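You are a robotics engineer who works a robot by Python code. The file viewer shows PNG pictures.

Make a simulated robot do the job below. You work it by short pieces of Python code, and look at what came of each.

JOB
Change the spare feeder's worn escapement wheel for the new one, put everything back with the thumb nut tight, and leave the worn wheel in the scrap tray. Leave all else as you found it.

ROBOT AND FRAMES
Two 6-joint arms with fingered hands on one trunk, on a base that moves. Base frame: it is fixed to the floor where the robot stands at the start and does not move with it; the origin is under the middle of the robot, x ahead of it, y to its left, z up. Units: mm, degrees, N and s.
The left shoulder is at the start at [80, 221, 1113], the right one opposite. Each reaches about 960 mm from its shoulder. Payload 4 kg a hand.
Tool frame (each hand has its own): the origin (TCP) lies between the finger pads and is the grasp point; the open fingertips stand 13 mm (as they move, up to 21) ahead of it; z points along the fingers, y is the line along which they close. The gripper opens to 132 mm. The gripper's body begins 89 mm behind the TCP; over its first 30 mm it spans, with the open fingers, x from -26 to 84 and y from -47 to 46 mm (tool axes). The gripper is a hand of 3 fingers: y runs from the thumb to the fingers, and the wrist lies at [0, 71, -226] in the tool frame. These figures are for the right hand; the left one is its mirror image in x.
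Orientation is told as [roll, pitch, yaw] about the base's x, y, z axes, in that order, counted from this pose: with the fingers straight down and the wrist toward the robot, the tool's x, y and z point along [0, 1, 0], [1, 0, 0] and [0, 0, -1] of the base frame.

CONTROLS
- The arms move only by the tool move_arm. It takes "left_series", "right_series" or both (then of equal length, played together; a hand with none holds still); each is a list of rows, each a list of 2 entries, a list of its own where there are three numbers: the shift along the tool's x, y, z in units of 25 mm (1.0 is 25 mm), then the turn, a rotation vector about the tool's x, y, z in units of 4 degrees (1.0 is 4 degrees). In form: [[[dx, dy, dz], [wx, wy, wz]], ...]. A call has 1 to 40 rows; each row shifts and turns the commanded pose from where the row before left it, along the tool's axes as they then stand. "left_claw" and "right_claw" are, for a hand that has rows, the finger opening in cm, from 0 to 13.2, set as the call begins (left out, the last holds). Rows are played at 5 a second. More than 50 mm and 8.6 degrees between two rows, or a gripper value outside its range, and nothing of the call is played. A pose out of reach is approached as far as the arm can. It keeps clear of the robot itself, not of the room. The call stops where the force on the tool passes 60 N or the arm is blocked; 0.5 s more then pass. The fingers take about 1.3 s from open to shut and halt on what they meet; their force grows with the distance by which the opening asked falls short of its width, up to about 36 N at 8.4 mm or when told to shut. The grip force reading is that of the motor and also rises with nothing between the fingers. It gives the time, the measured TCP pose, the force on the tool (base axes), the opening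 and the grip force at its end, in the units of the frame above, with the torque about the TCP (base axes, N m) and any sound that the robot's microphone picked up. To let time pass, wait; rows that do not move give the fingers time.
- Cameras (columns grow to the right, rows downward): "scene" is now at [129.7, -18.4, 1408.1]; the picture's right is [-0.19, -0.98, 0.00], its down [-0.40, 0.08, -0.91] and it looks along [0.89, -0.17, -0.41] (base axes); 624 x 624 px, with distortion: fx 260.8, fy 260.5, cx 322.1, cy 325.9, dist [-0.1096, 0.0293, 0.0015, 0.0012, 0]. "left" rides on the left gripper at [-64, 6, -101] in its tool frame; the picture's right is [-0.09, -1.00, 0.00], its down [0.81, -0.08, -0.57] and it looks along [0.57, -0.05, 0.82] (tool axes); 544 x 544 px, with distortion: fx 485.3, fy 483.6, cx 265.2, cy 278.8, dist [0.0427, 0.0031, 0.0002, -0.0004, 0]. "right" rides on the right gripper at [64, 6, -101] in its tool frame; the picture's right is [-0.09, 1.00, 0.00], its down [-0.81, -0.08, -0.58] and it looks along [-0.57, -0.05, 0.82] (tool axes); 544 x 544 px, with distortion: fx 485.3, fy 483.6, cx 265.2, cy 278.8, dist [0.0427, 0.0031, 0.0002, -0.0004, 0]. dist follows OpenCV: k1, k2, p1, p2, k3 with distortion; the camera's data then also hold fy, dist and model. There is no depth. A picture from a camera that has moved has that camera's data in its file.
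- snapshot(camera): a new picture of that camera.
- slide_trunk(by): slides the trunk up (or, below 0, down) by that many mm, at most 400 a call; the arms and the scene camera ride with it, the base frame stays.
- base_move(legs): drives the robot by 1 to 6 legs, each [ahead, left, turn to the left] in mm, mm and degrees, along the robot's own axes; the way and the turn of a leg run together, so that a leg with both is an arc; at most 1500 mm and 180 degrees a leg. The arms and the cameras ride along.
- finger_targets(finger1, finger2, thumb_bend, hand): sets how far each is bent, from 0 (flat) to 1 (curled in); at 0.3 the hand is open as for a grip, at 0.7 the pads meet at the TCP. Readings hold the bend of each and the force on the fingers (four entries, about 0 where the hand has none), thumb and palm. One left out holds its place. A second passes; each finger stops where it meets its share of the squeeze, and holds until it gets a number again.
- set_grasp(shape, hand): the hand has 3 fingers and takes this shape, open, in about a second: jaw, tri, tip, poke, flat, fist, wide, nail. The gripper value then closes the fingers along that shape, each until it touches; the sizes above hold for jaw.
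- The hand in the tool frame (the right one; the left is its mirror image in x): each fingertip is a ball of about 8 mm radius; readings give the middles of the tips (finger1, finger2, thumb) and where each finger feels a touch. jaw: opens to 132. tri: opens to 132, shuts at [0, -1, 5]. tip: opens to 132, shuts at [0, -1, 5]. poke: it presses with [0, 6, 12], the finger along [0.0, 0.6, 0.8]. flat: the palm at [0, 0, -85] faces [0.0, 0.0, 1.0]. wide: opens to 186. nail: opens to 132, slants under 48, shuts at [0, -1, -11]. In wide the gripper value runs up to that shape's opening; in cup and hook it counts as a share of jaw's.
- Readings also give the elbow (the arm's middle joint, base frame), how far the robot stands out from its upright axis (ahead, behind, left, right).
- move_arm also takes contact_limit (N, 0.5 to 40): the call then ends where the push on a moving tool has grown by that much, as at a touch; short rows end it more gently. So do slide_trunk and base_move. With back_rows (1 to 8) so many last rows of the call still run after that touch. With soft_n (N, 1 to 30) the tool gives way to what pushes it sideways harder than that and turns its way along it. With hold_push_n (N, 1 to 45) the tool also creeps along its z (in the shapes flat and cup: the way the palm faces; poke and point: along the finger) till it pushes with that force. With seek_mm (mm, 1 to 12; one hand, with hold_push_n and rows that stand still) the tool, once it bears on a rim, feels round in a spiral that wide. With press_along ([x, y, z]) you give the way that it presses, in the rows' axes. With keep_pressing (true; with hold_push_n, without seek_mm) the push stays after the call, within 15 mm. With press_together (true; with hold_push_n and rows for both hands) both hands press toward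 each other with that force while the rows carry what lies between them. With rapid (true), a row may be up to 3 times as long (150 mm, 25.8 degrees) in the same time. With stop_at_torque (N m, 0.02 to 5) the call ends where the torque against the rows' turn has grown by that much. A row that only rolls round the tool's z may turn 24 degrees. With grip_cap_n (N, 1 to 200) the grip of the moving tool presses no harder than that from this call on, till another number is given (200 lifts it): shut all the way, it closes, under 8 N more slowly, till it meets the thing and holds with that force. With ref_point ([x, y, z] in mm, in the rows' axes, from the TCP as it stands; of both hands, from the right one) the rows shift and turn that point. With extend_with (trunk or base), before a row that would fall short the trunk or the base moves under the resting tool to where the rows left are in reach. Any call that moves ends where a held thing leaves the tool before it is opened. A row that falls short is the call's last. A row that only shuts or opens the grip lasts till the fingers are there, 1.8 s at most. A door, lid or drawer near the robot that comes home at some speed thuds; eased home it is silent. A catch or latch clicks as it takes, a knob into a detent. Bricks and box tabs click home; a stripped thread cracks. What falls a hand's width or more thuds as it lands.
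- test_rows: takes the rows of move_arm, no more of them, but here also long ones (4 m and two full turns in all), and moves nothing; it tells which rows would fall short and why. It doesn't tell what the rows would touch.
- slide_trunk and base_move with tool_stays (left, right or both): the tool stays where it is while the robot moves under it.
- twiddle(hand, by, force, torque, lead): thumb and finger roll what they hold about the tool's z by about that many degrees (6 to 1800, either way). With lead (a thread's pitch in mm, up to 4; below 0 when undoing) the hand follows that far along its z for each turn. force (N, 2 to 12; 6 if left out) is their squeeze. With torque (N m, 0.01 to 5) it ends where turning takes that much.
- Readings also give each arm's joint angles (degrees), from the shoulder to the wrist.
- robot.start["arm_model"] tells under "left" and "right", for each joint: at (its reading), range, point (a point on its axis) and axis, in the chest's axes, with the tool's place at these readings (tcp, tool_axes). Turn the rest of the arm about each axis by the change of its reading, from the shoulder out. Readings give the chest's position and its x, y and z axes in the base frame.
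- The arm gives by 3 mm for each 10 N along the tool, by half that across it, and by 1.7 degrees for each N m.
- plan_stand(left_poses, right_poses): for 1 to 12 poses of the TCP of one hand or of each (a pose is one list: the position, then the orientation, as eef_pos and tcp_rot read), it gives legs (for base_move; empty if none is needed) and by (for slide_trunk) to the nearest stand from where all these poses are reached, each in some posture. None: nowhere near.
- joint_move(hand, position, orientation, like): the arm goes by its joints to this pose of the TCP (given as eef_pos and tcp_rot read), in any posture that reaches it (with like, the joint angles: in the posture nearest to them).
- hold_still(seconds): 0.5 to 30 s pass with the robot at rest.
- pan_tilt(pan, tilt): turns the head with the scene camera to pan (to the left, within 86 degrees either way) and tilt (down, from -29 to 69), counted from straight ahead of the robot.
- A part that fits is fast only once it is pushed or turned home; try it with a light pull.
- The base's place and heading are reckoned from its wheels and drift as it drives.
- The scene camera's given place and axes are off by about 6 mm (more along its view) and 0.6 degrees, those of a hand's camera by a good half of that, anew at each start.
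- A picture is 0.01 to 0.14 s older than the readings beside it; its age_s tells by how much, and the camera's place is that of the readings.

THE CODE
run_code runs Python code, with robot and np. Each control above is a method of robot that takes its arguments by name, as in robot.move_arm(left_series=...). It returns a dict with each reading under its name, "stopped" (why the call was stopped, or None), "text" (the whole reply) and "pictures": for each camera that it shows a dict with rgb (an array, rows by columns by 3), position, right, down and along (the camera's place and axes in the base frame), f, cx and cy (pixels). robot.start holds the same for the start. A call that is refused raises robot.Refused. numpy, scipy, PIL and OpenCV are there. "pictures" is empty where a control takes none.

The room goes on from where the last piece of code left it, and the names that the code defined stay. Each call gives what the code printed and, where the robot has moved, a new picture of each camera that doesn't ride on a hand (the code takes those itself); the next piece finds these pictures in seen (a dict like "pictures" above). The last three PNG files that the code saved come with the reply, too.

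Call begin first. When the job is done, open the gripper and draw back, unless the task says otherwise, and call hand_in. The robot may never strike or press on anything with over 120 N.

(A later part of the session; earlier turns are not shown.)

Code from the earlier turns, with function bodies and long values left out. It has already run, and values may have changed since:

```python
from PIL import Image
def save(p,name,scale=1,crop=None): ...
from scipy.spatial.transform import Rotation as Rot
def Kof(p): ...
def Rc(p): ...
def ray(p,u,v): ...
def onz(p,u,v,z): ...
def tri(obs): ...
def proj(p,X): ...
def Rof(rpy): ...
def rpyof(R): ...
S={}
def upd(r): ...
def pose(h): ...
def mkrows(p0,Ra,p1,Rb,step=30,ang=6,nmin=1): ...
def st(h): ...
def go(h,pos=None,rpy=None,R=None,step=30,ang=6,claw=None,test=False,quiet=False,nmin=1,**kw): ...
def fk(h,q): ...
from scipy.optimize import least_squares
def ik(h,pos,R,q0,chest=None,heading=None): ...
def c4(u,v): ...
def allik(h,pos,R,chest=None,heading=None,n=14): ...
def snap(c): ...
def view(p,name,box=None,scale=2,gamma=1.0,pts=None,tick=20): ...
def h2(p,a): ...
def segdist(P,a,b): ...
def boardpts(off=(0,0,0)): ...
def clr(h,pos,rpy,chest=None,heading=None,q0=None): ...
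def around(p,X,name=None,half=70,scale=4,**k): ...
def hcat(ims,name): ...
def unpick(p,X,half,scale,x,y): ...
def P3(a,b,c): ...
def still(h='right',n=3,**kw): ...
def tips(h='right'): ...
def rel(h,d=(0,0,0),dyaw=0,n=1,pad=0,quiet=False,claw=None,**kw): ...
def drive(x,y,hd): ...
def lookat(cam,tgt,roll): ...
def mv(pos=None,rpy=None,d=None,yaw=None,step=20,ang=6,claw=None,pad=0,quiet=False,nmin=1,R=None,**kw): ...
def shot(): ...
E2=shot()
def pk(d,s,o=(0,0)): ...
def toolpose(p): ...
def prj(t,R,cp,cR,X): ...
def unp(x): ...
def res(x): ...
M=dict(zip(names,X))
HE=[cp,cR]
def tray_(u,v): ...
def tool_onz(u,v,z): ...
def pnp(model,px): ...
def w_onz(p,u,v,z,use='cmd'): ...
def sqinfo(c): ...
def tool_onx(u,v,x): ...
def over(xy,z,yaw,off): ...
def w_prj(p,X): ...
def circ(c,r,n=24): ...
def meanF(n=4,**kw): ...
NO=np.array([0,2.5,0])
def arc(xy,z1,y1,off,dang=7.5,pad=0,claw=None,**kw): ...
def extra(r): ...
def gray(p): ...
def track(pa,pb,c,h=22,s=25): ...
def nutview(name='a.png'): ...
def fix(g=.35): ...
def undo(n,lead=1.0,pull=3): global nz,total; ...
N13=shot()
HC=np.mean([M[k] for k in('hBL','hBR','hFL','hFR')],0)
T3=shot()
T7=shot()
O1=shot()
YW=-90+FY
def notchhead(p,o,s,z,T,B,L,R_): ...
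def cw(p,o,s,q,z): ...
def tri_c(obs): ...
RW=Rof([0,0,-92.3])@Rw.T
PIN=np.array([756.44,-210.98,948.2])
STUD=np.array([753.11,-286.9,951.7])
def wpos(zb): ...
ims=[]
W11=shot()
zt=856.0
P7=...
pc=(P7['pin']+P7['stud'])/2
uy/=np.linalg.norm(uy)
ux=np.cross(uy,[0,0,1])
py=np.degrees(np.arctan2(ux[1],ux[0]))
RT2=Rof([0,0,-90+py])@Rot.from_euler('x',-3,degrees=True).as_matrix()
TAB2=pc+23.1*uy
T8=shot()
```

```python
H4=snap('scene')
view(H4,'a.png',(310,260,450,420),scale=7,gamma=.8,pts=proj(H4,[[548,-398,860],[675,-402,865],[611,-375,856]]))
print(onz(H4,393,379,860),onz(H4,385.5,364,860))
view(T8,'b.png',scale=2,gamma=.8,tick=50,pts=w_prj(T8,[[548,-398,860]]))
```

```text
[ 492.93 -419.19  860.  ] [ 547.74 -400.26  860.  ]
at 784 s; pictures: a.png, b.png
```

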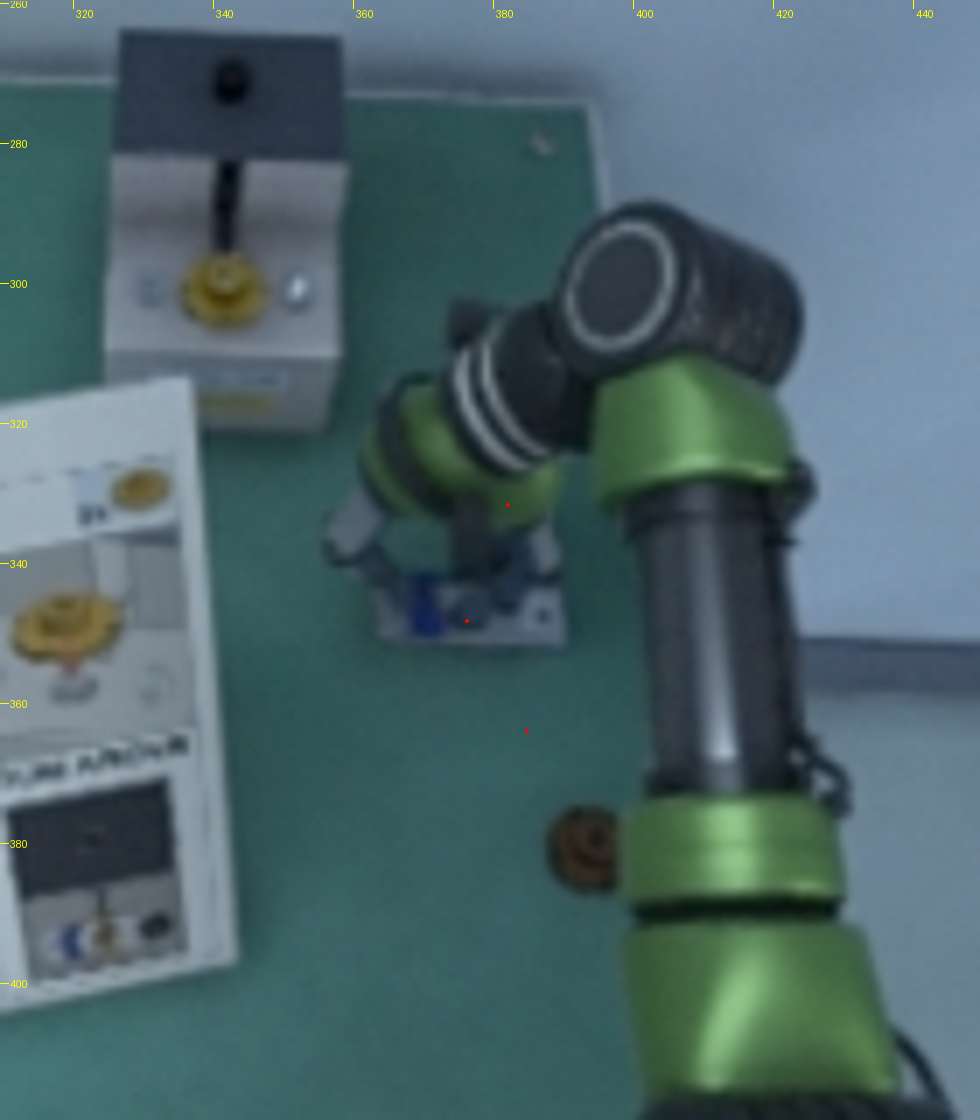

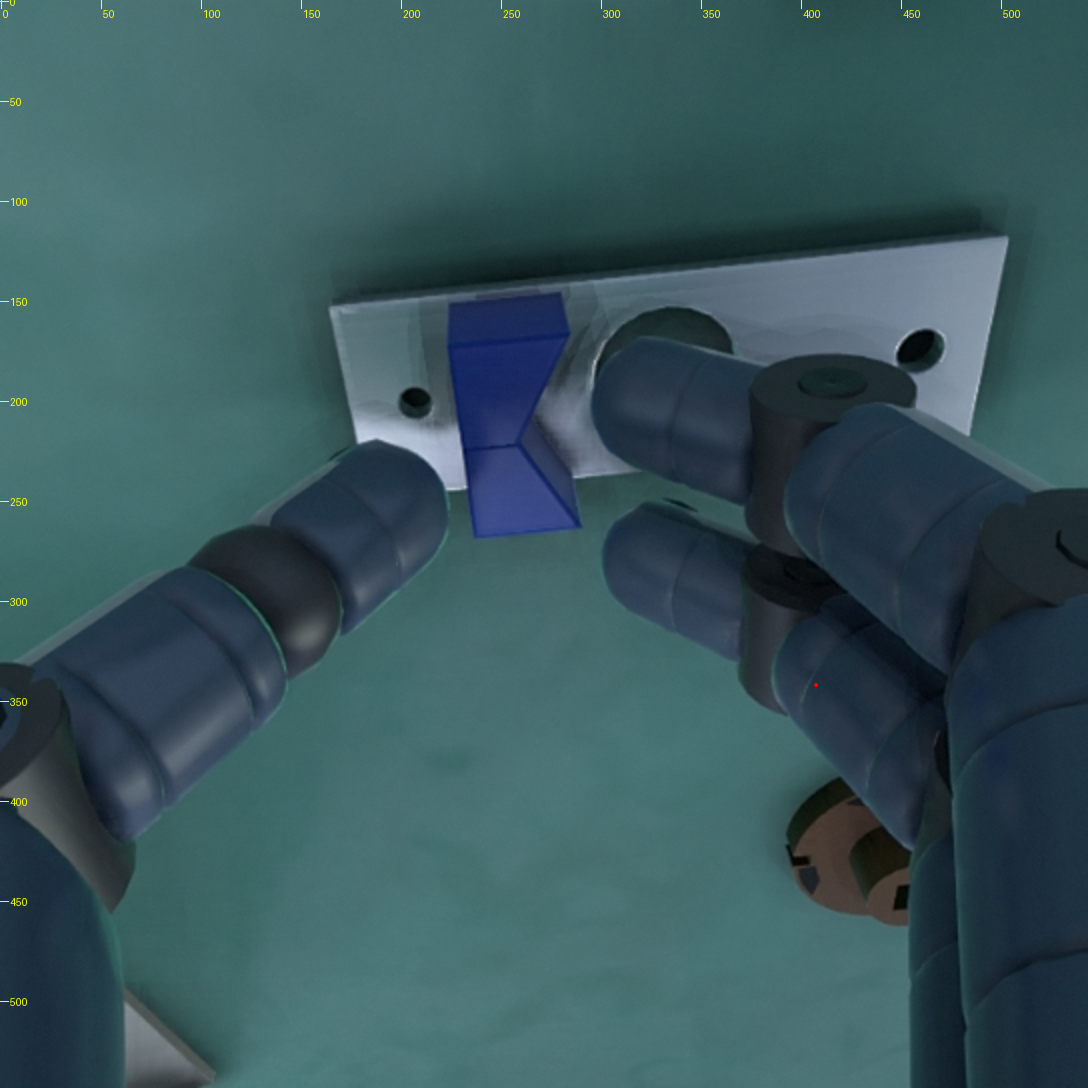

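```python
mv(np.r_[TAB2[:2],878],R=RT2,step=4);fix()
mv(np.r_[TAB2[:2],872.3],R=RT2,step=1,contact_limit=3,pad=1)
T9=shot()
still(n=10,right_claw=0,grip_cap_n=22); print(S['right_opening'],S['right_fingertips'],S['right_finger forces'],S['right_mean force'],S['right_eef_pos'])
T10=shot()
mv(d=(0,0,25),step=4,pad=2);fix();print(S['right_opening'],S['right_finger forces'])
T11=shot()
view(T10,'a.png',(140,110,544,320),scale=3.2,gamma=.8);view(T11,'b.png',(140,110,544,320),scale=3.2,gamma=.8)
```

```text
cmd [ 612.04 -352.22  878.  ] [  0.   -3.  -92.6] dev [ 0.86  0.42 -1.  ] [-0.2  -0.09  0.1 ] F [0.2, 0.9, 0.5] T [0.02, 0.01, -0.01] open 18.5 grip 0.1 
cmd [ 612.04 -352.22  872.3 ] [  0.   -3.  -92.6] dev [-0.04  0.12  0.8 ] [-0.2  -0.09  0.1 ] F [0.1, -0.1, -0.6] T [0.01, 0.01, -0.01] open 18.5 grip 0.1 
12.0 [[12.8, 11.8, 5.5], [-12.1, 13.0, 4.5], [0.7, -12.7, 2.5]] [9.9, 10.6, 0.0, 0.1, 20.4, 0.0] [0.01, 0.07, 0.39] [611.8, -352.5, 873.4]
cmd [ 612.04 -352.22  897.3 ] [  0.   -3.  -92.6] dev [-0.94  0.62  0.9 ] [ 0.3  -0.01  0.3 ] F [-0.3, 0.3, 0.0] T [-0.01, -0.02, 0.01] open 12.0 grip 22.1 
12.0 [9.6, 10.9, 0.0, 0.0, 20.3, 0.1]
at 791 s; pictures: scene, a.png, b.png
```

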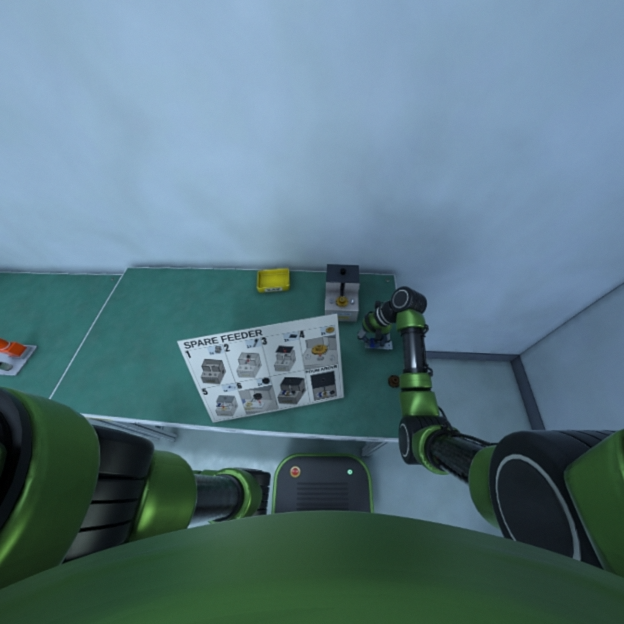

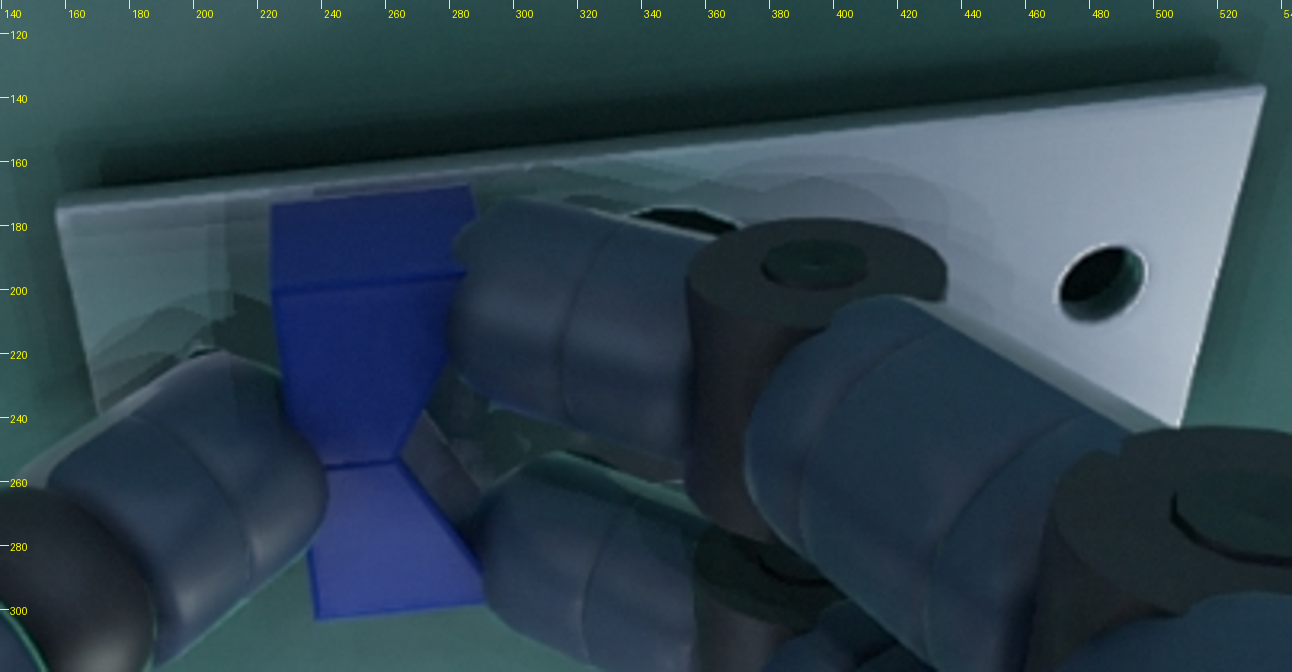

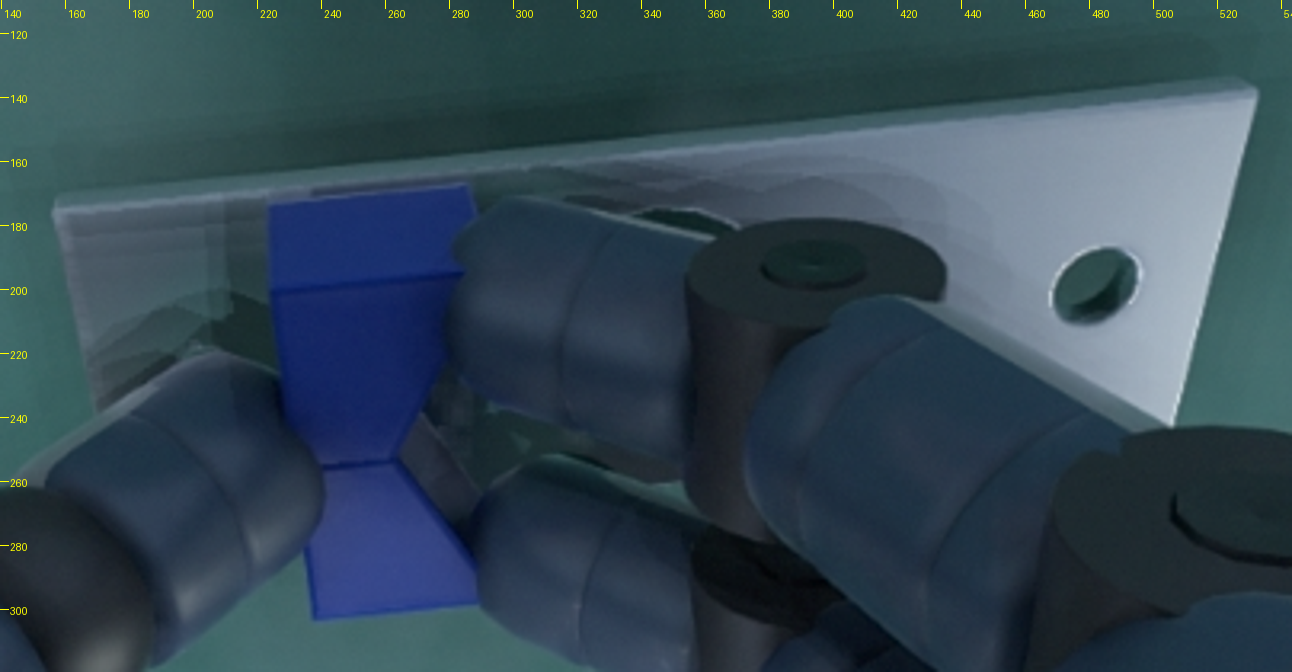

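```python
pmod=np.array([(15.8,-47.7,0),(15.8,47.7,0),(0,38,0),(15,-30.7,-16),(-15,-30.7,-16),(0,-23,-16),(15,-30.7,0),(15,-15.2,0)])
def platepose(q):
    px=[(140+x/3.2-.5,110+y/3.2-.5) for x,y in q]
    t,R=pnp(pmod,px);print(t,np.degrees(Rot.from_matrix(R).as_rotvec()),np.abs(prj(np.zeros(3),np.eye(3),HE[0],HE[1],pmod@R.T+t)-px).max());return t,R
t_,R_=platepose([(56,210),(1267,90),(1102,284),(274,293),(315,620),(399,460),(270,205),(470,185)])
tp,Rp=platepose([(54,210),(1258,93),(1095,286),(273,292),(314,620),(397,461),(268,205),(469,185)])
dv=PIN-STUD;FY2=np.degrees(np.arctan2(dv[1],dv[0]))-90;print(FY2)
PC=(PIN+STUD)[:2]/2
RP=Rof([0,0,-90+FY2])@Rp.T;print(rpyof(RP))
def ppos(z): return np.r_[PC,z]-RP@tp
print(ppos(944.8))
mv([612,-352,960],step=15);fix()
mv([690,-320,1005],R=RP,step=15);fix()
mv(ppos(988),R=RP,step=15);fix()
mv(ppos(975),R=RP,step=5,pad=2);fix()
T12=shot()
view(T12,'a.png',(140,40,544,320),scale=3.2,gamma=.8,pts=w_prj(T12,[PIN,STUD,PIN-[0,0,6.5],STUD-[0,0,10]]))
```

```text
[ 0.73 22.39 16.33] [3.92 1.25 1.  ] 1.088627440979053
[ 0.51 22.14 16.63] [4.39 1.04 1.3 ] 1.0261978940015979
-2.5114954140380235
[ -1.09  -4.38 -91.16]
[ 755.05 -225.6   959.69]
cmd [ 612. -352.  960.] [ -0.    -2.93 -92.52] dev [ 0.9  0.5 -0.1] [ 0.22 -0.11  0.23] F [0.0, -0.4, -0.4] T [0.02, -0.02, 0.0] open 12.0 grip 22.1 
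cmd [ 690. -320. 1005.] [ -1.09  -4.38 -91.16] dev [1.6 0.1 0.7] [ 0.08 -0.19 -0.22] F [0.6, -0.5, -0.1] T [0.0, 0.03, 0.01] open 12.0 grip 21.9 
cmd [ 755.05 -225.6  1002.89] [ -1.09  -4.38 -91.16] dev [-0.25 -0.3  -0.29] [-0.12  0.11 -0.14] F [0.3, -0.8, 0.0] T [-0.02, 0.02, 0.0] open 12.0 grip 22.0 
cmd [ 755.05 -225.6   989.89] [ -1.09  -4.38 -91.16] dev [-0.45 -0.4  -0.59] [-0.02  0.01 -0.14] F [-0.1, -0.3, 0.3] T [0.01, 0.01, -0.02] open 12.0 grip 22.3
at 798 s; pictures: scene, a.png
```

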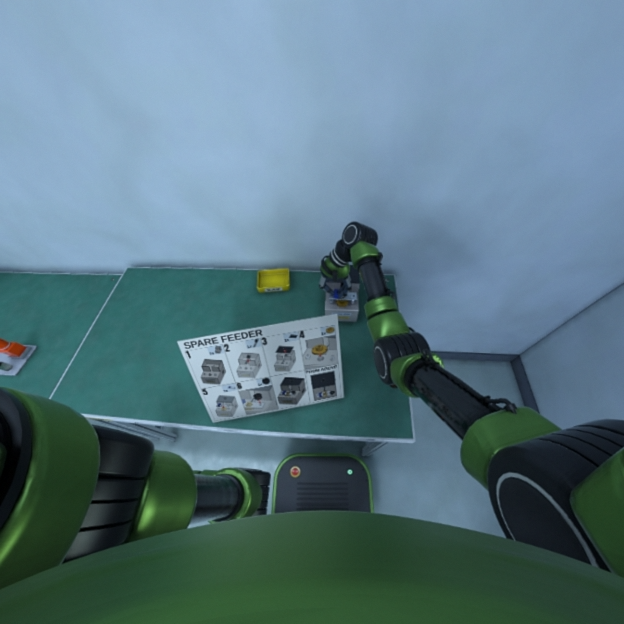

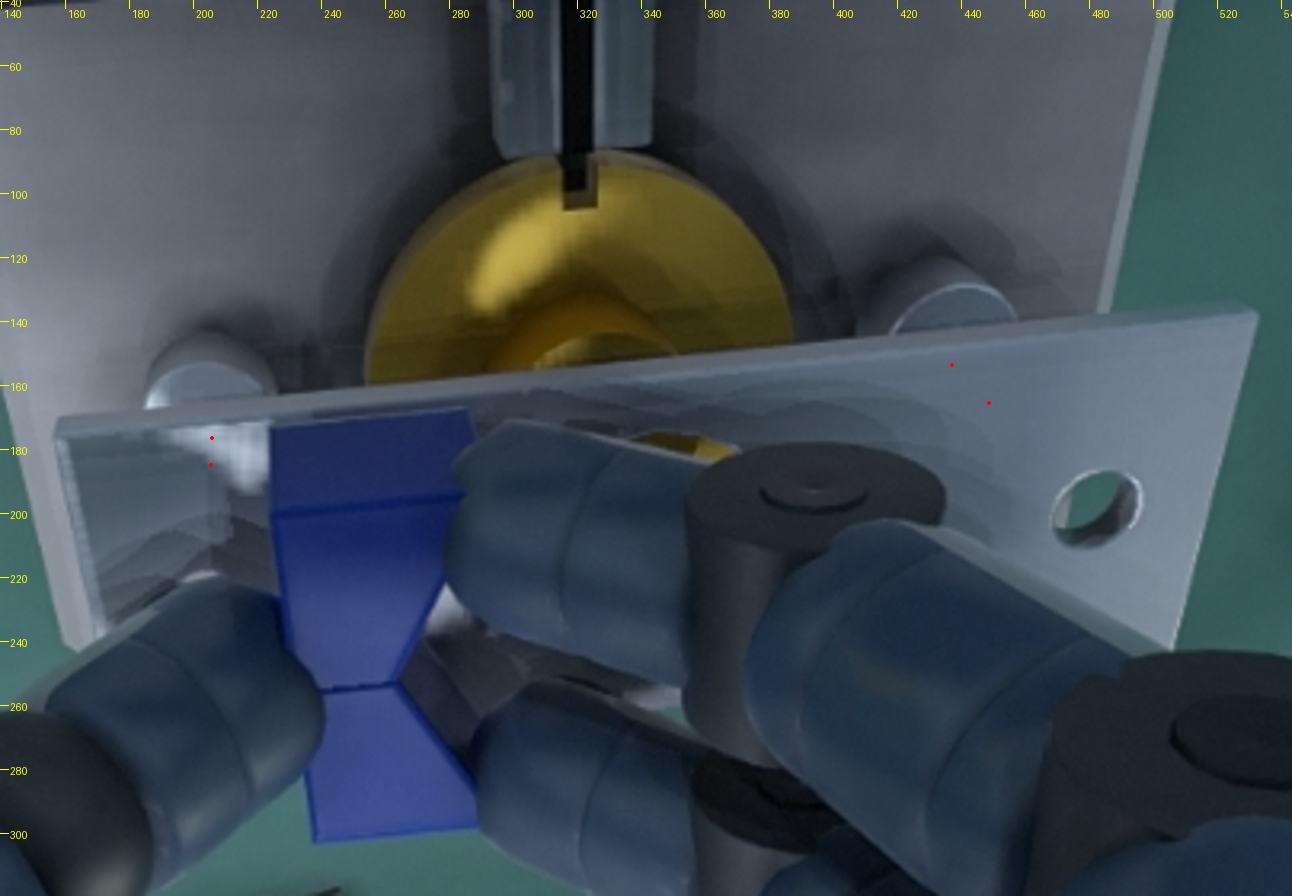

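```python
def levelfit(p,px):
    Rt=p['meas'][1]
    def f(x):
        R=Rt.T@Rof([0,0,x[3]]);return (prj(np.zeros(3),np.eye(3),HE[0],HE[1],pmod@R.T+x[:3])-px).ravel()
    s=least_squares(f,[0,22,17,-92.]);print(s.x,np.abs(s.fun).max());return s.x[:3],Rt.T@Rof([0,0,s.x[3]])
px10=np.array([(140+x/3.2-.5,110+y/3.2-.5) for x,y in [(56,210),(1267,90),(1102,284),(274,293),(315,620),(399,460),(270,205),(470,185)]])
px3=np.array([(120+x/3-.5,80+y/3-.5) for x,y in [(119,290),(1240,168),(1091,354),(315,361),(359,666),(429,519),(314,283),(499,263)]])
t10,R10=levelfit(T10,px10);t3,R3=levelfit(T3,px3)
print('T3 centre',T3['meas'][0]+T3['meas'][1]@t3, 'T10 centre',T10['meas'][0]+T10['meas'][1]@t10)
dR=Rp@R_.T; Rp2=dR@R10; tp2=t10+(tp-t_)
print(tp2,np.degrees(Rot.from_matrix(Rp2).as_rotvec()))
RP2=Rof([0,0,-90+FY2])@Rp2.T;print(rpyof(RP2),np.r_[PC,944.8]-RP2@tp2)
```

```text
[  0.31  22.48  16.77 -92.67] 1.4517593538923848
[  0.13  22.45  17.74 -92.32] 0.9647142561034912
T3 centre [ 753.43 -250.06  944.3 ] T10 centre [ 611.18 -375.77  857.75]
[ 0.09 22.22 17.07] [ 3.28 -0.22  0.67]
[  0.2   -3.28 -91.85] [ 755.37 -225.78  960.57]
at 798 s; pictures: none, as the robot has not moved
```

```python
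RP=RP2;tp=tp2
def ppos(z): return np.r_[PC,z]-RP@tp
# landmarks from W11, shifted so that its pin/stud agree with the model
o=(100,70);s=2.8
pinW=cw(W11,o,s,(981-896,358),948.2);studW=cw(W11,o,s,(1725-896,314),951.7)
sh=((PIN-pinW)+(STUD-studW))/2;print(PIN-pinW,STUD-studW)
LM=np.array([cw(W11,o,s,q,939.9)+sh for q in [(1315-896,129),(1348-896,127)]]);print(LM)
hubc=np.mean([cw(W11,o,s,q,950.9)+sh for q in [(1303-896,306),(1386-896,301),(1393-896,376),(1311-896,382)]],0);print('hub',hubc)
mv(ppos(965),R=RP,step=3);fix()
mv(ppos(957.5),R=RP,step=1.5,pad=2,contact_limit=2.5);fix(.2)
T13=shot()
view(T13,'a.png',(140,80,544,300),scale=3.4,gamma=.8,pts=w_prj(T13,np.vstack([PIN,STUD,LM,circ(PIN-[0,0,6.4],7),circ(STUD-[0,0,9.9],7)])))
```

```text
[0.39 0.54 0.  ] [ 0.67 -0.03  0.  ]
[[ 772.81 -248.45  939.9 ]
 [ 772.57 -251.73  939.9 ]]
hub [ 754.65 -249.34  950.9 ]
cmd [ 755.37 -225.78  980.77] [  0.2   -3.28 -91.85] dev [-0.07 -1.22 -0.87] [-0.12 -0.09 -0.24] F [-0.3, 0.4, -0.7] T [-0.02, 0.03, 0.01] open 12.2 grip 22.3 
cmd [ 755.37 -225.78  973.27] [  0.2   -3.28 -91.85] dev [-0.67 -0.62 -0.07] [-0.13 -0.19 -0.24] F [0.2, -1.3, -0.6] T [0.05, 0.01, -0.02] open 12.3 grip 21.6
at 801 s; pictures: scene, a.png
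```

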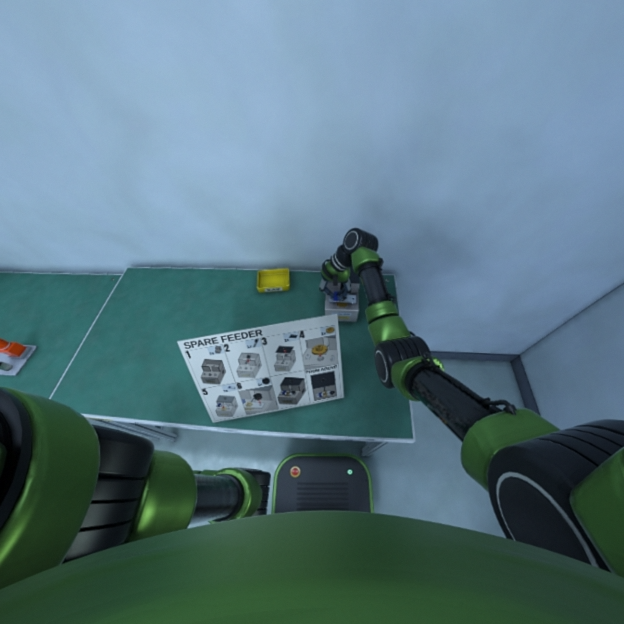

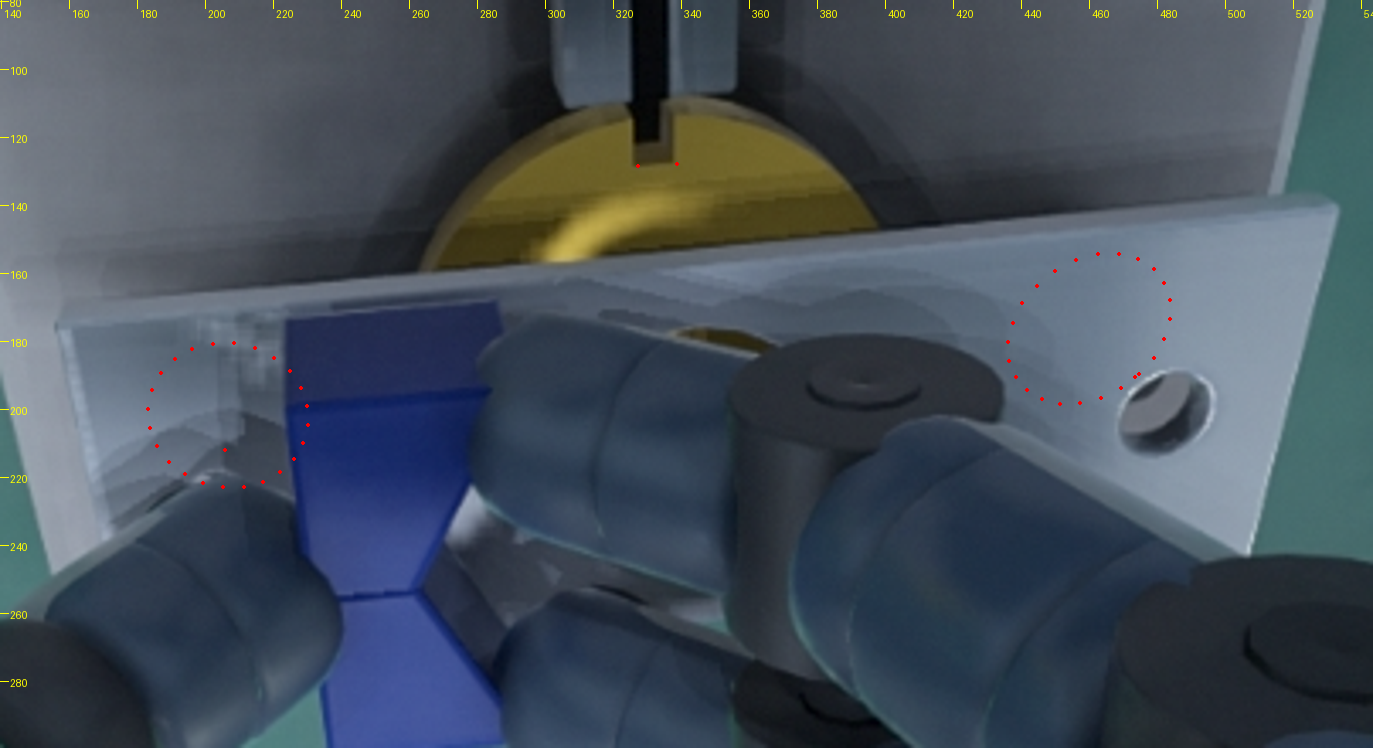

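```python
ims=[]
for z in (953,949.5,946.5):
    r=mv(ppos(z),R=RP,step=.5,contact_limit=2.5); print(meanF(3))
    ims.append(shot())
    if r['stopped']:break
def vcat(ims,name):
    W=max(i.width for i in ims);H=sum(i.height for i in ims);o=Image.new('RGB',(W,H));y=0
    for i in ims:o.paste(i,(0,y));y+=i.height
    o.save(name)
vcat([view(p,None,(140,100,544,250),scale=2.8,gamma=.8,pts=w_prj(p,np.vstack([PIN,STUD,LM]))) for p in ims],'a.png')
```

```text
cmd [ 755.37 -225.78  968.77] [  0.2   -3.28 -91.85] dev [1.23 0.48 1.43] [-0.12 -0.09 -0.24] F [-0.8, -0.5, -0.5] T [0.0, -0.02, -0.04] open 12.1 grip 21.4 
[ 0.07 -0.14 -0.18]
cmd [ 755.37 -225.78  965.27] [  0.2   -3.28 -91.85] dev [-0.47 -1.82  0.93] [-0.12 -0.09 -0.14] F [-0.4, 1.5, 1.0] T [0.07, 0.0, 0.04] open 12.1 grip 21.8 
[-0.41 -0.15  0.11]
cmd [ 755.37 -225.78  962.27] [  0.2   -3.28 -91.85] dev [-0.07  0.58 -0.17] [-0.12 -0.09 -0.14] F [-1.9, 0.6, 0.3] T [0.03, 0.04, 0.04] open 12.1 grip 21.7 
[-2.63  0.26  0.06]
at 808 s; pictures: scene, a.png
```

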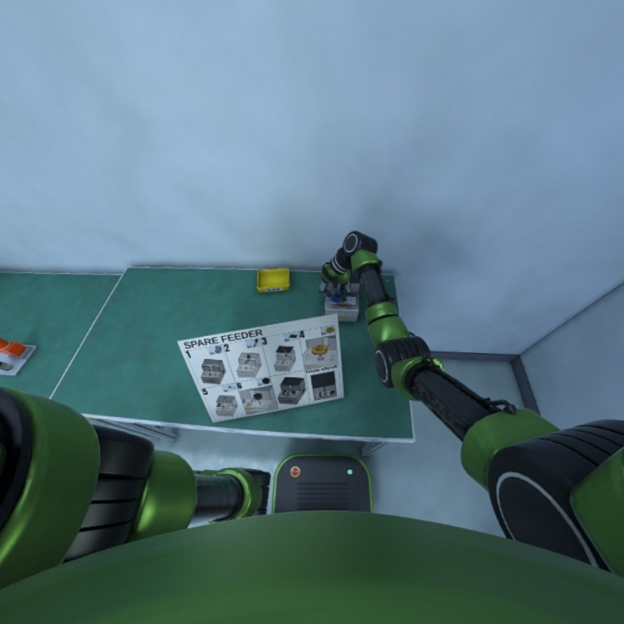

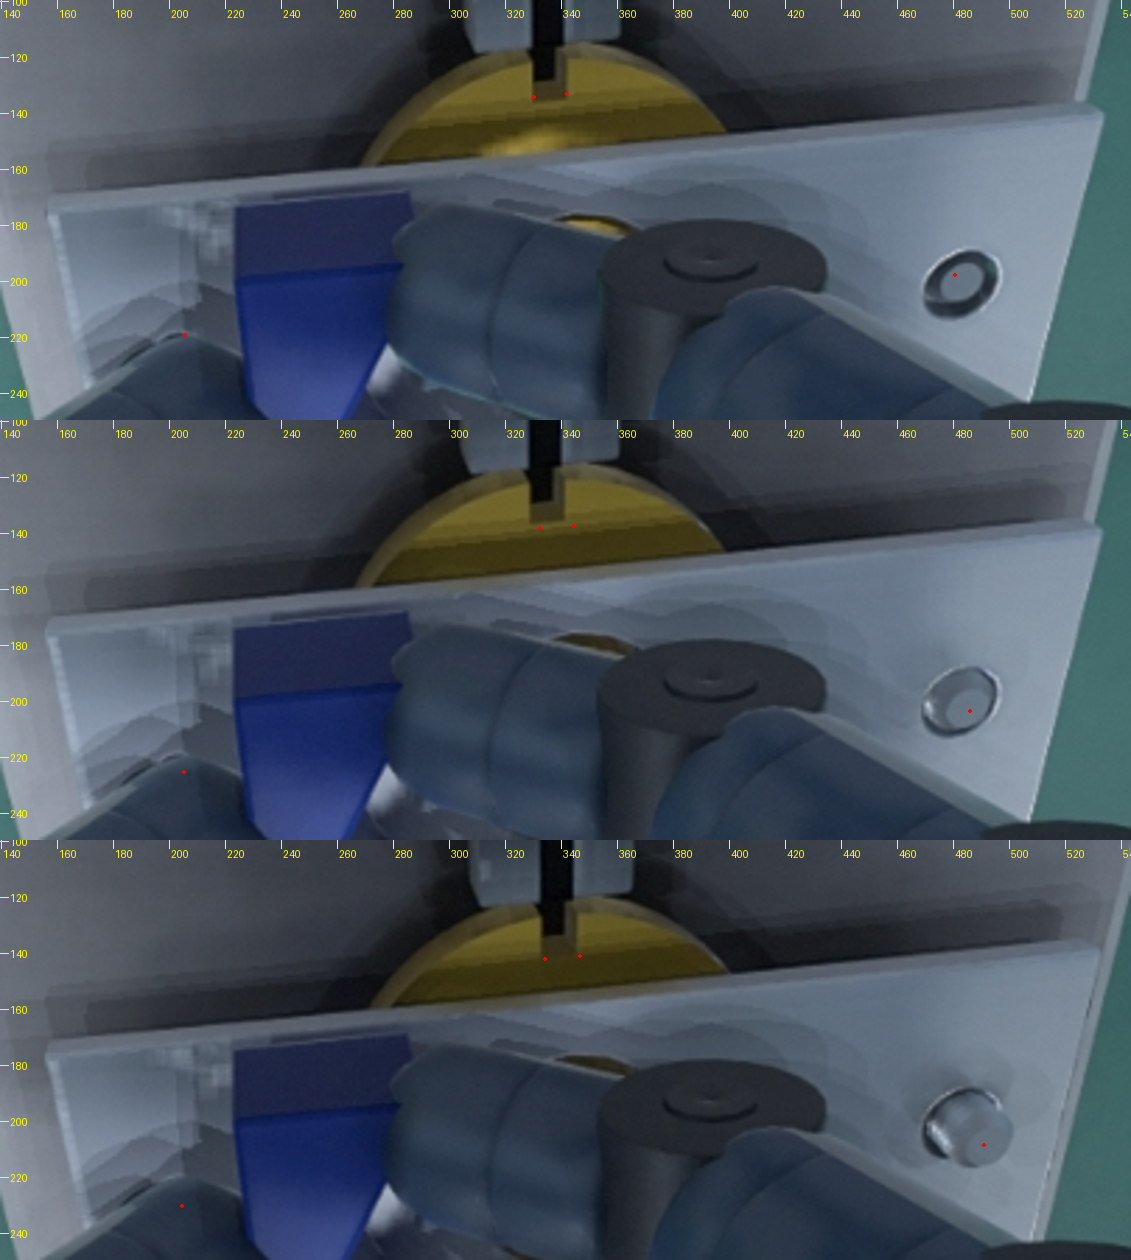

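```python
mv(d=(-.4,0,0),quiet=True)
r=mv(d=(0,0,-5),step=.5,contact_limit=4); print(meanF(3))
T14=shot()
still(n=7,right_claw=1.9)
mv(d=(0,0,18),step=4);fix()
mv([750,-245,990],yaw=-92,step=5,claw=7,pad=6);fix()
T15=shot()
vcat([view(p,None,(90,60,470,250),scale=3.2,gamma=.8,pts=w_prj(p,[M[k] for k in M if k!='nut'])) for p in (E2,T15)],'a.png')
```

```text
cmd [ 754.97 -225.78  961.4 ] [  0.2   -3.28 -91.85] dev [-0.07 -0.52  0.  ] [-0.12 -0.09 -0.14] F [0.6, -0.4, 1.1] T [0.0, 0.0, 0.0] open 12.1 grip 22.0 STOP stopped in row 7 (right hand): the force on the tool changed by as muc
[ 0.08  0.34 -0.07]
cmd [ 754.97 -225.78  979.4 ] [  0.2   -3.28 -91.85] dev [-0.77 -1.52 -0.2 ] [-0.13 -0.19 -0.24] F [0.0, 0.0, 0.0] T [0.01, 0.01, 0.01] open 18.5 grip 0.0 
cmd [ 750. -245.  990.] [  0.   0. -92.] dev [ 0.2  0.3 -0.3] [0. 0. 0.] F [-0.9, -1.3, 0.2] T [-0.02, 0.01, -0.03] open 69.3 grip 0.1
at 817 s; pictures: scene, a.png
```

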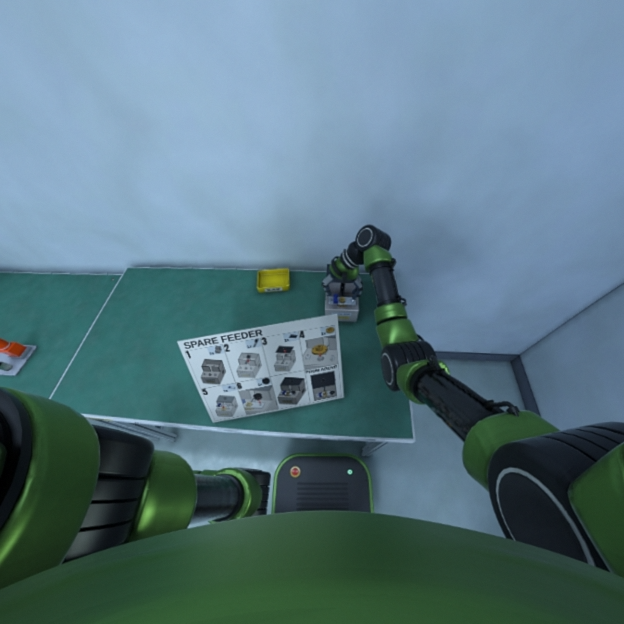

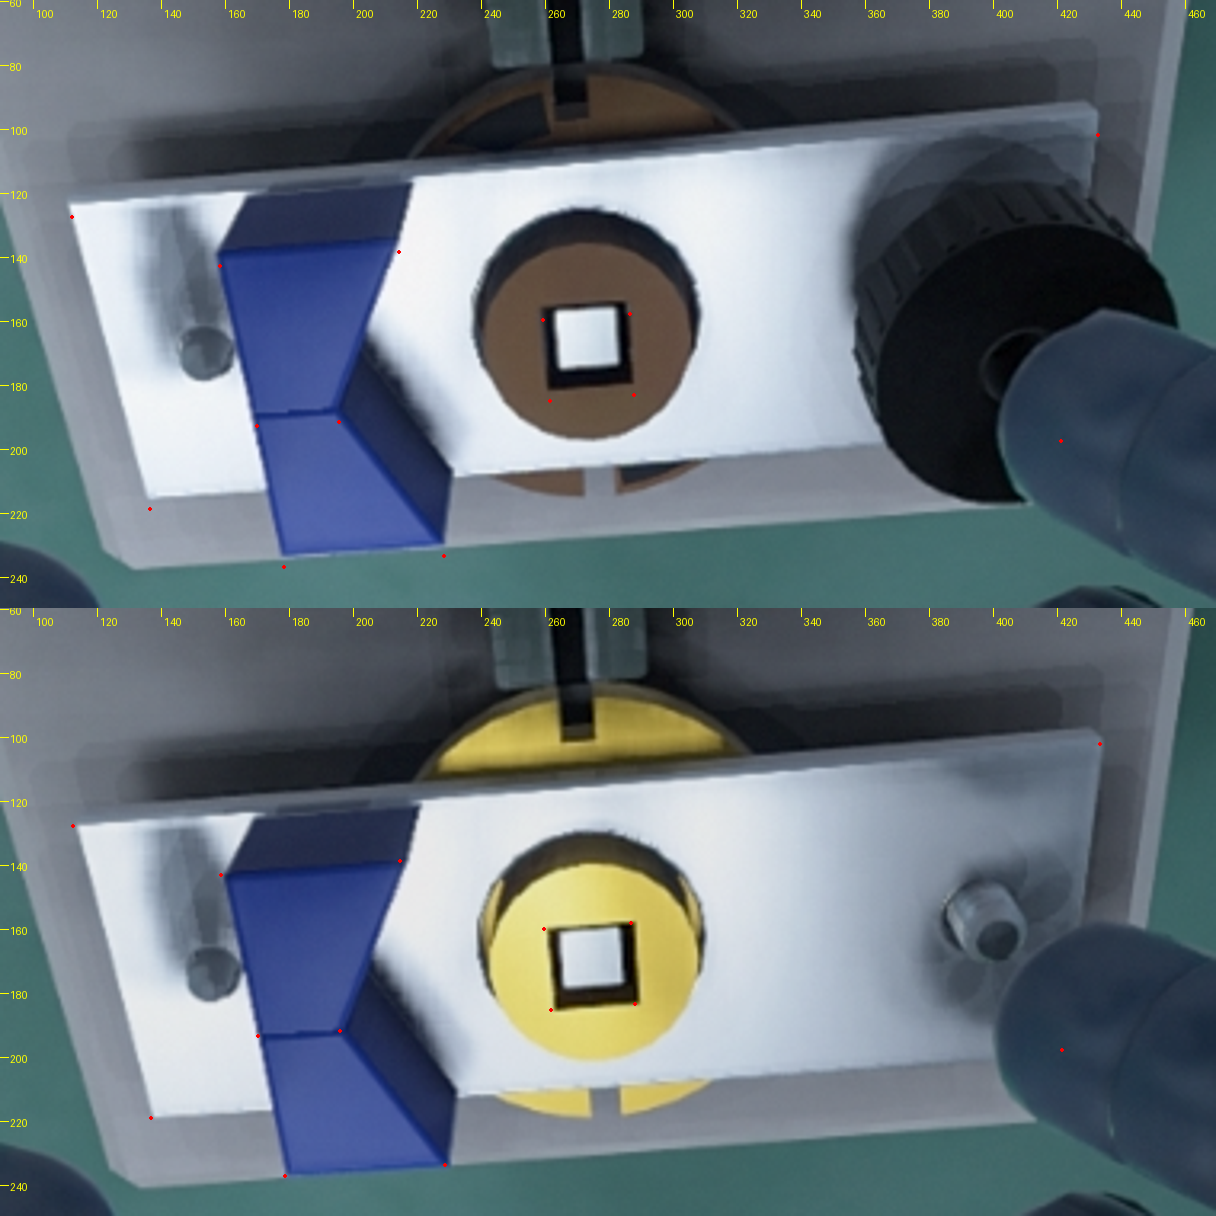

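```python
NP=w_onz(N13,60+458/2.2-.5,20+380/2.2-.5,872.7);print(NP)
mv(d=(0,0,12));mv([690,-350,1000],step=20);fix()
mv(over(NP,950,-92,NO),yaw=-92,step=20);fix()
mv(over(NP,905,-92,NO),yaw=-92,step=15,claw=4,pad=4);fix()
N14=shot()
view(N14,'a.png',scale=2,gamma=.7,tick=50,pts=w_prj(N14,circ(NP,13)))
```

```text
[ 675.72 -401.2   872.7 ]
cmd [ 750.07 -244.89 1001.89] [  0.   0. -92.] dev [-0.77 -0.71  0.5 ] [-0.  -0.1 -0. ] F [1.0, 0.0, -0.2] T [-0.02, -0.01, 0.0] open 69.3 grip 0.0 
cmd [ 690. -350. 1000.] [  0.   0. -92.] dev [ 0.  -1.2  0.3] [ 0.1 -0.1 -0. ] F [0.2, -0.5, 0.2] T [-0.03, 0.02, 0.0] open 69.3 grip 0.0 
cmd [ 675.81 -398.7   950.  ] [  0.   0. -92.] dev [ 0.09  0.3  -1.  ] [ 0.1 -0.  -0.1] F [0.2, -0.4, -0.6] T [-0.03, 0.02, 0.0] open 69.3 grip 0.0 
cmd [ 675.81 -398.7   905.  ] [  0.   0. -92.] dev [-0.41  0.6   0.5 ] [0.11 0.2  0.  ] F [0.3, 0.2, 0.6] T [0.0, -0.01, -0.01] open 38.6 grip 0.0
at 822 s; pictures: scene, a.png
```

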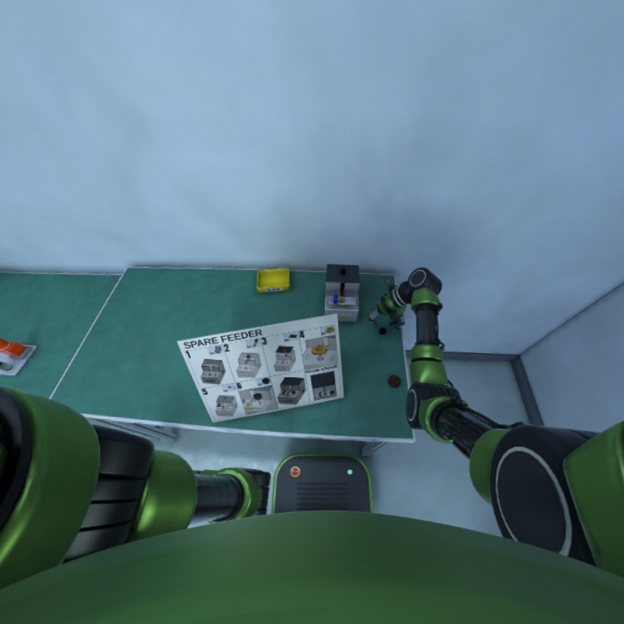

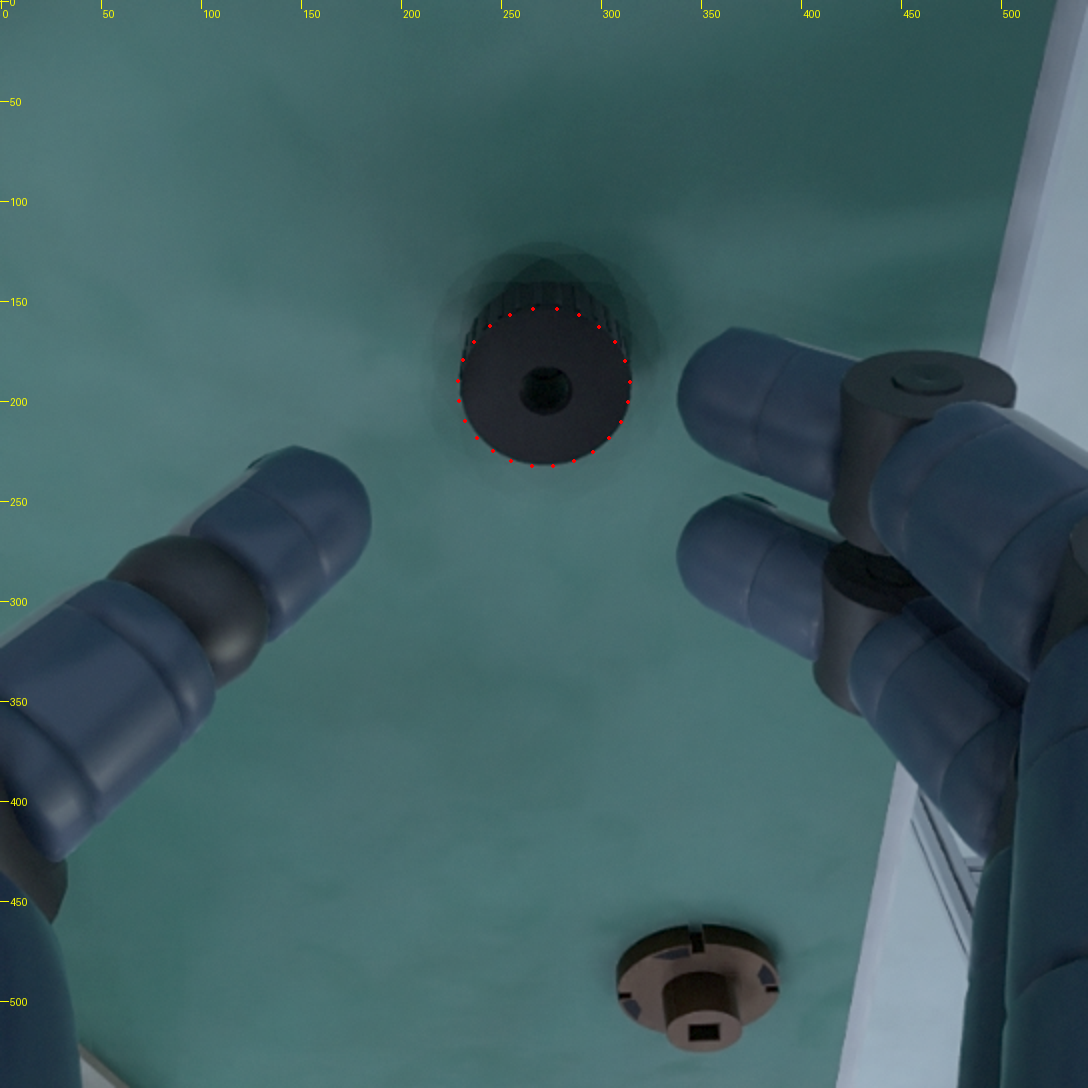

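```python
mv(over(NP,882,-92,NO),yaw=-92,step=6,claw=3.0,pad=2);fix()
mv(over(NP,870.7,-92,NO),yaw=-92,step=2,pad=1,contact_limit=3)
N15=shot()
still(n=12,right_claw=0,grip_cap_n=7)
still(n=4,right_claw=0,grip_cap_n=10); print(S['right_opening'],S['right_fingertips'],S['right_finger forces'],S['right_mean force'],S['right_eef_pos'])
N16=shot()
mv(d=(0,0,25),step=5,pad=2);fix();print(S['right_opening'],S['right_finger forces'])
N17=shot()
hcat([view(p,None,(200,170,345,310),scale=4.2,gamma=.5,tick=10) for p in (N15,N16,N17)],'a.png')
```

```text
cmd [ 675.81 -398.7   882.  ] [  0.   0. -92.] dev [-0.21 -1.3   0.2 ] [0.11 0.2  0.  ] F [-1.0, -0.5, 0.3] T [0.02, 0.0, 0.01] open 28.6 grip 0.0 
cmd [ 675.81 -398.7   870.7 ] [  0.   0. -92.] dev [-1.01  0.5   0.5 ] [ 0.01  0.2  -0.  ] F [0.3, 0.5, -0.2] T [0.01, -0.01, -0.01] open 28.9 grip 0.1 
17.1 [[12.7, 17.6, 5.5], [-11.6, 16.9, 5.1], [0.9, -16.7, 4.0]] [4.1, 5.2, 0.0, 0.1, 9.3, 0.0] [-0.29, -0.27, -0.02] [674.9, -398.2, 870.7]
cmd [ 675.81 -398.7   895.7 ] [  0.   0. -92.] dev [0.29 0.9  1.  ] [0.11 0.2  0.  ] F [0.3, -0.2, -0.7] T [-0.03, 0.03, 0.03] open 17.1 grip 10.1 
17.1 [4.2, 5.2, 0.0, 0.1, 9.3, 0.1]
at 831 s; pictures: scene, a.png
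```

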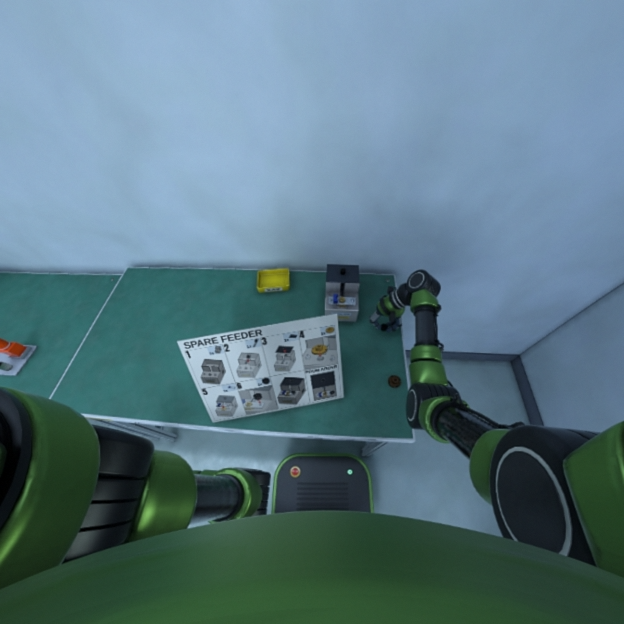

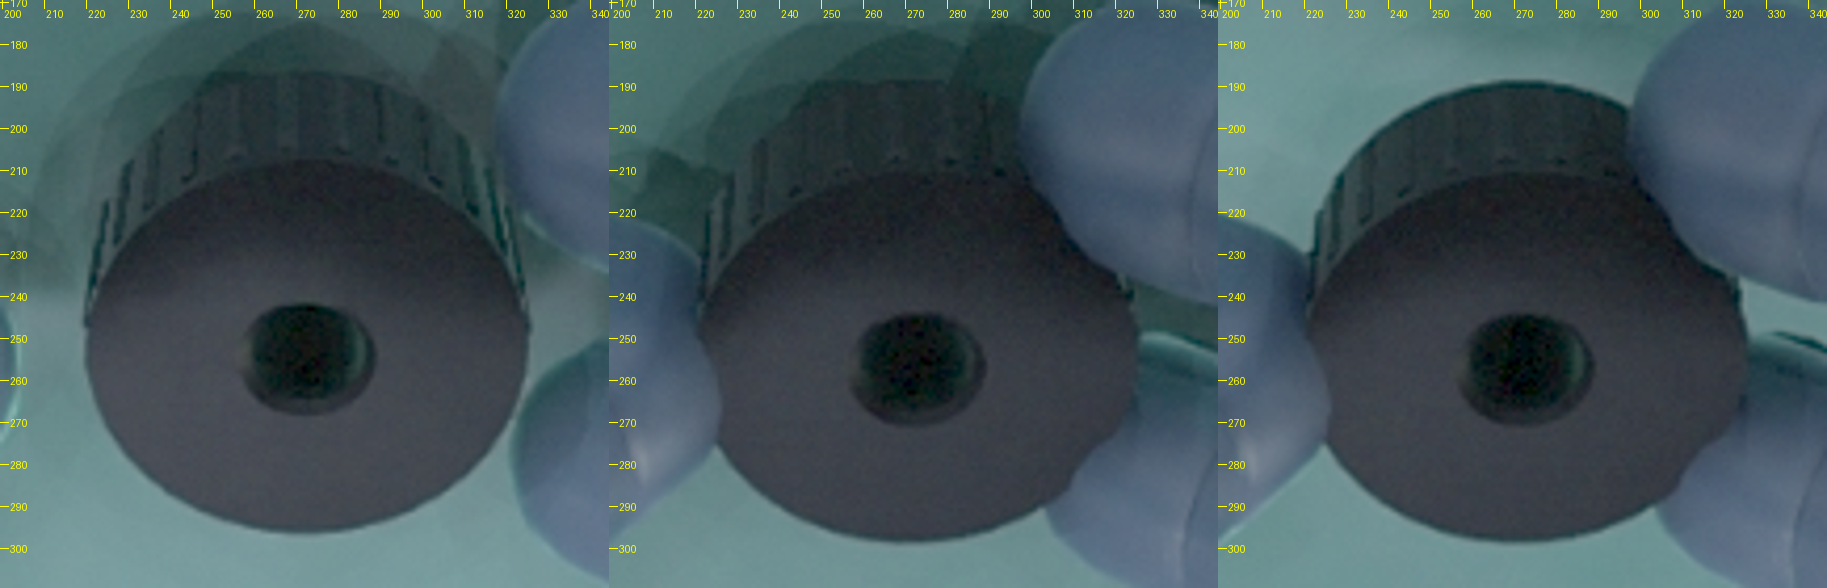

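```python
NH=tool_onz(272.3,257.3,-1.8);print(NH); NH[2]=0
SX=np.array([753.15,-286.9])
mv(over(NP,1000,-92,NO),step=15);fix()
mv(over(SX,1005,-75,NH),yaw=-75,step=15);fix()
mv(over(SX,990,-58,NH),yaw=-58,step=6,ang=4);fix()
N18=shot()
mv(over(SX,974,-58,NH),yaw=-58,step=3,pad=2);fix(.25)
N19=shot()
HB=[M[k] for k in('hBL','hBR','hFL','hFR')]
hcat([view(p,None,(90,80,370,310),scale=3.2,gamma=.7,pts=w_prj(p,HB+[STUD])) for p in (N18,N19)],'a.png')
```

```text
[-0.25  2.55 -1.8 ]
cmd [ 675.81 -398.7  1000.  ] [ -0.05   0.02 -92.  ] dev [-1.51  1.5  -1.4 ] [0.08 0.05 0.  ] F [-0.1, 0.1, 0.3] T [-0.02, -0.03, 0.0] open 16.9 grip 10.3 
cmd [ 752.73 -284.37 1005.  ] [  0.   0. -75.] dev [ 0.47  0.17 -0.7 ] [-0.1  -0.03  0.2 ] F [-0.3, -0.4, -1.1] T [-0.01, -0.01, 0.01] open 16.9 grip 10.0 
cmd [ 752.01 -284.6   990.  ] [  0.   0. -58.] dev [ 0.59  0.9  -0.5 ] [-0.11  0.17  0.3 ] F [0.8, 0.2, -0.8] T [0.02, -0.01, 0.05] open 16.9 grip 9.9 
cmd [ 752.01 -284.6   974.  ] [  0.   0. -58.] dev [ 0.19  0.6  -1.1 ] [-0.11  0.17  0.3 ] F [0.3, 0.6, -0.2] T [0.0, 0.03, 0.0] open 17.3 grip 9.3
at 838 s; pictures: scene, a.png
```

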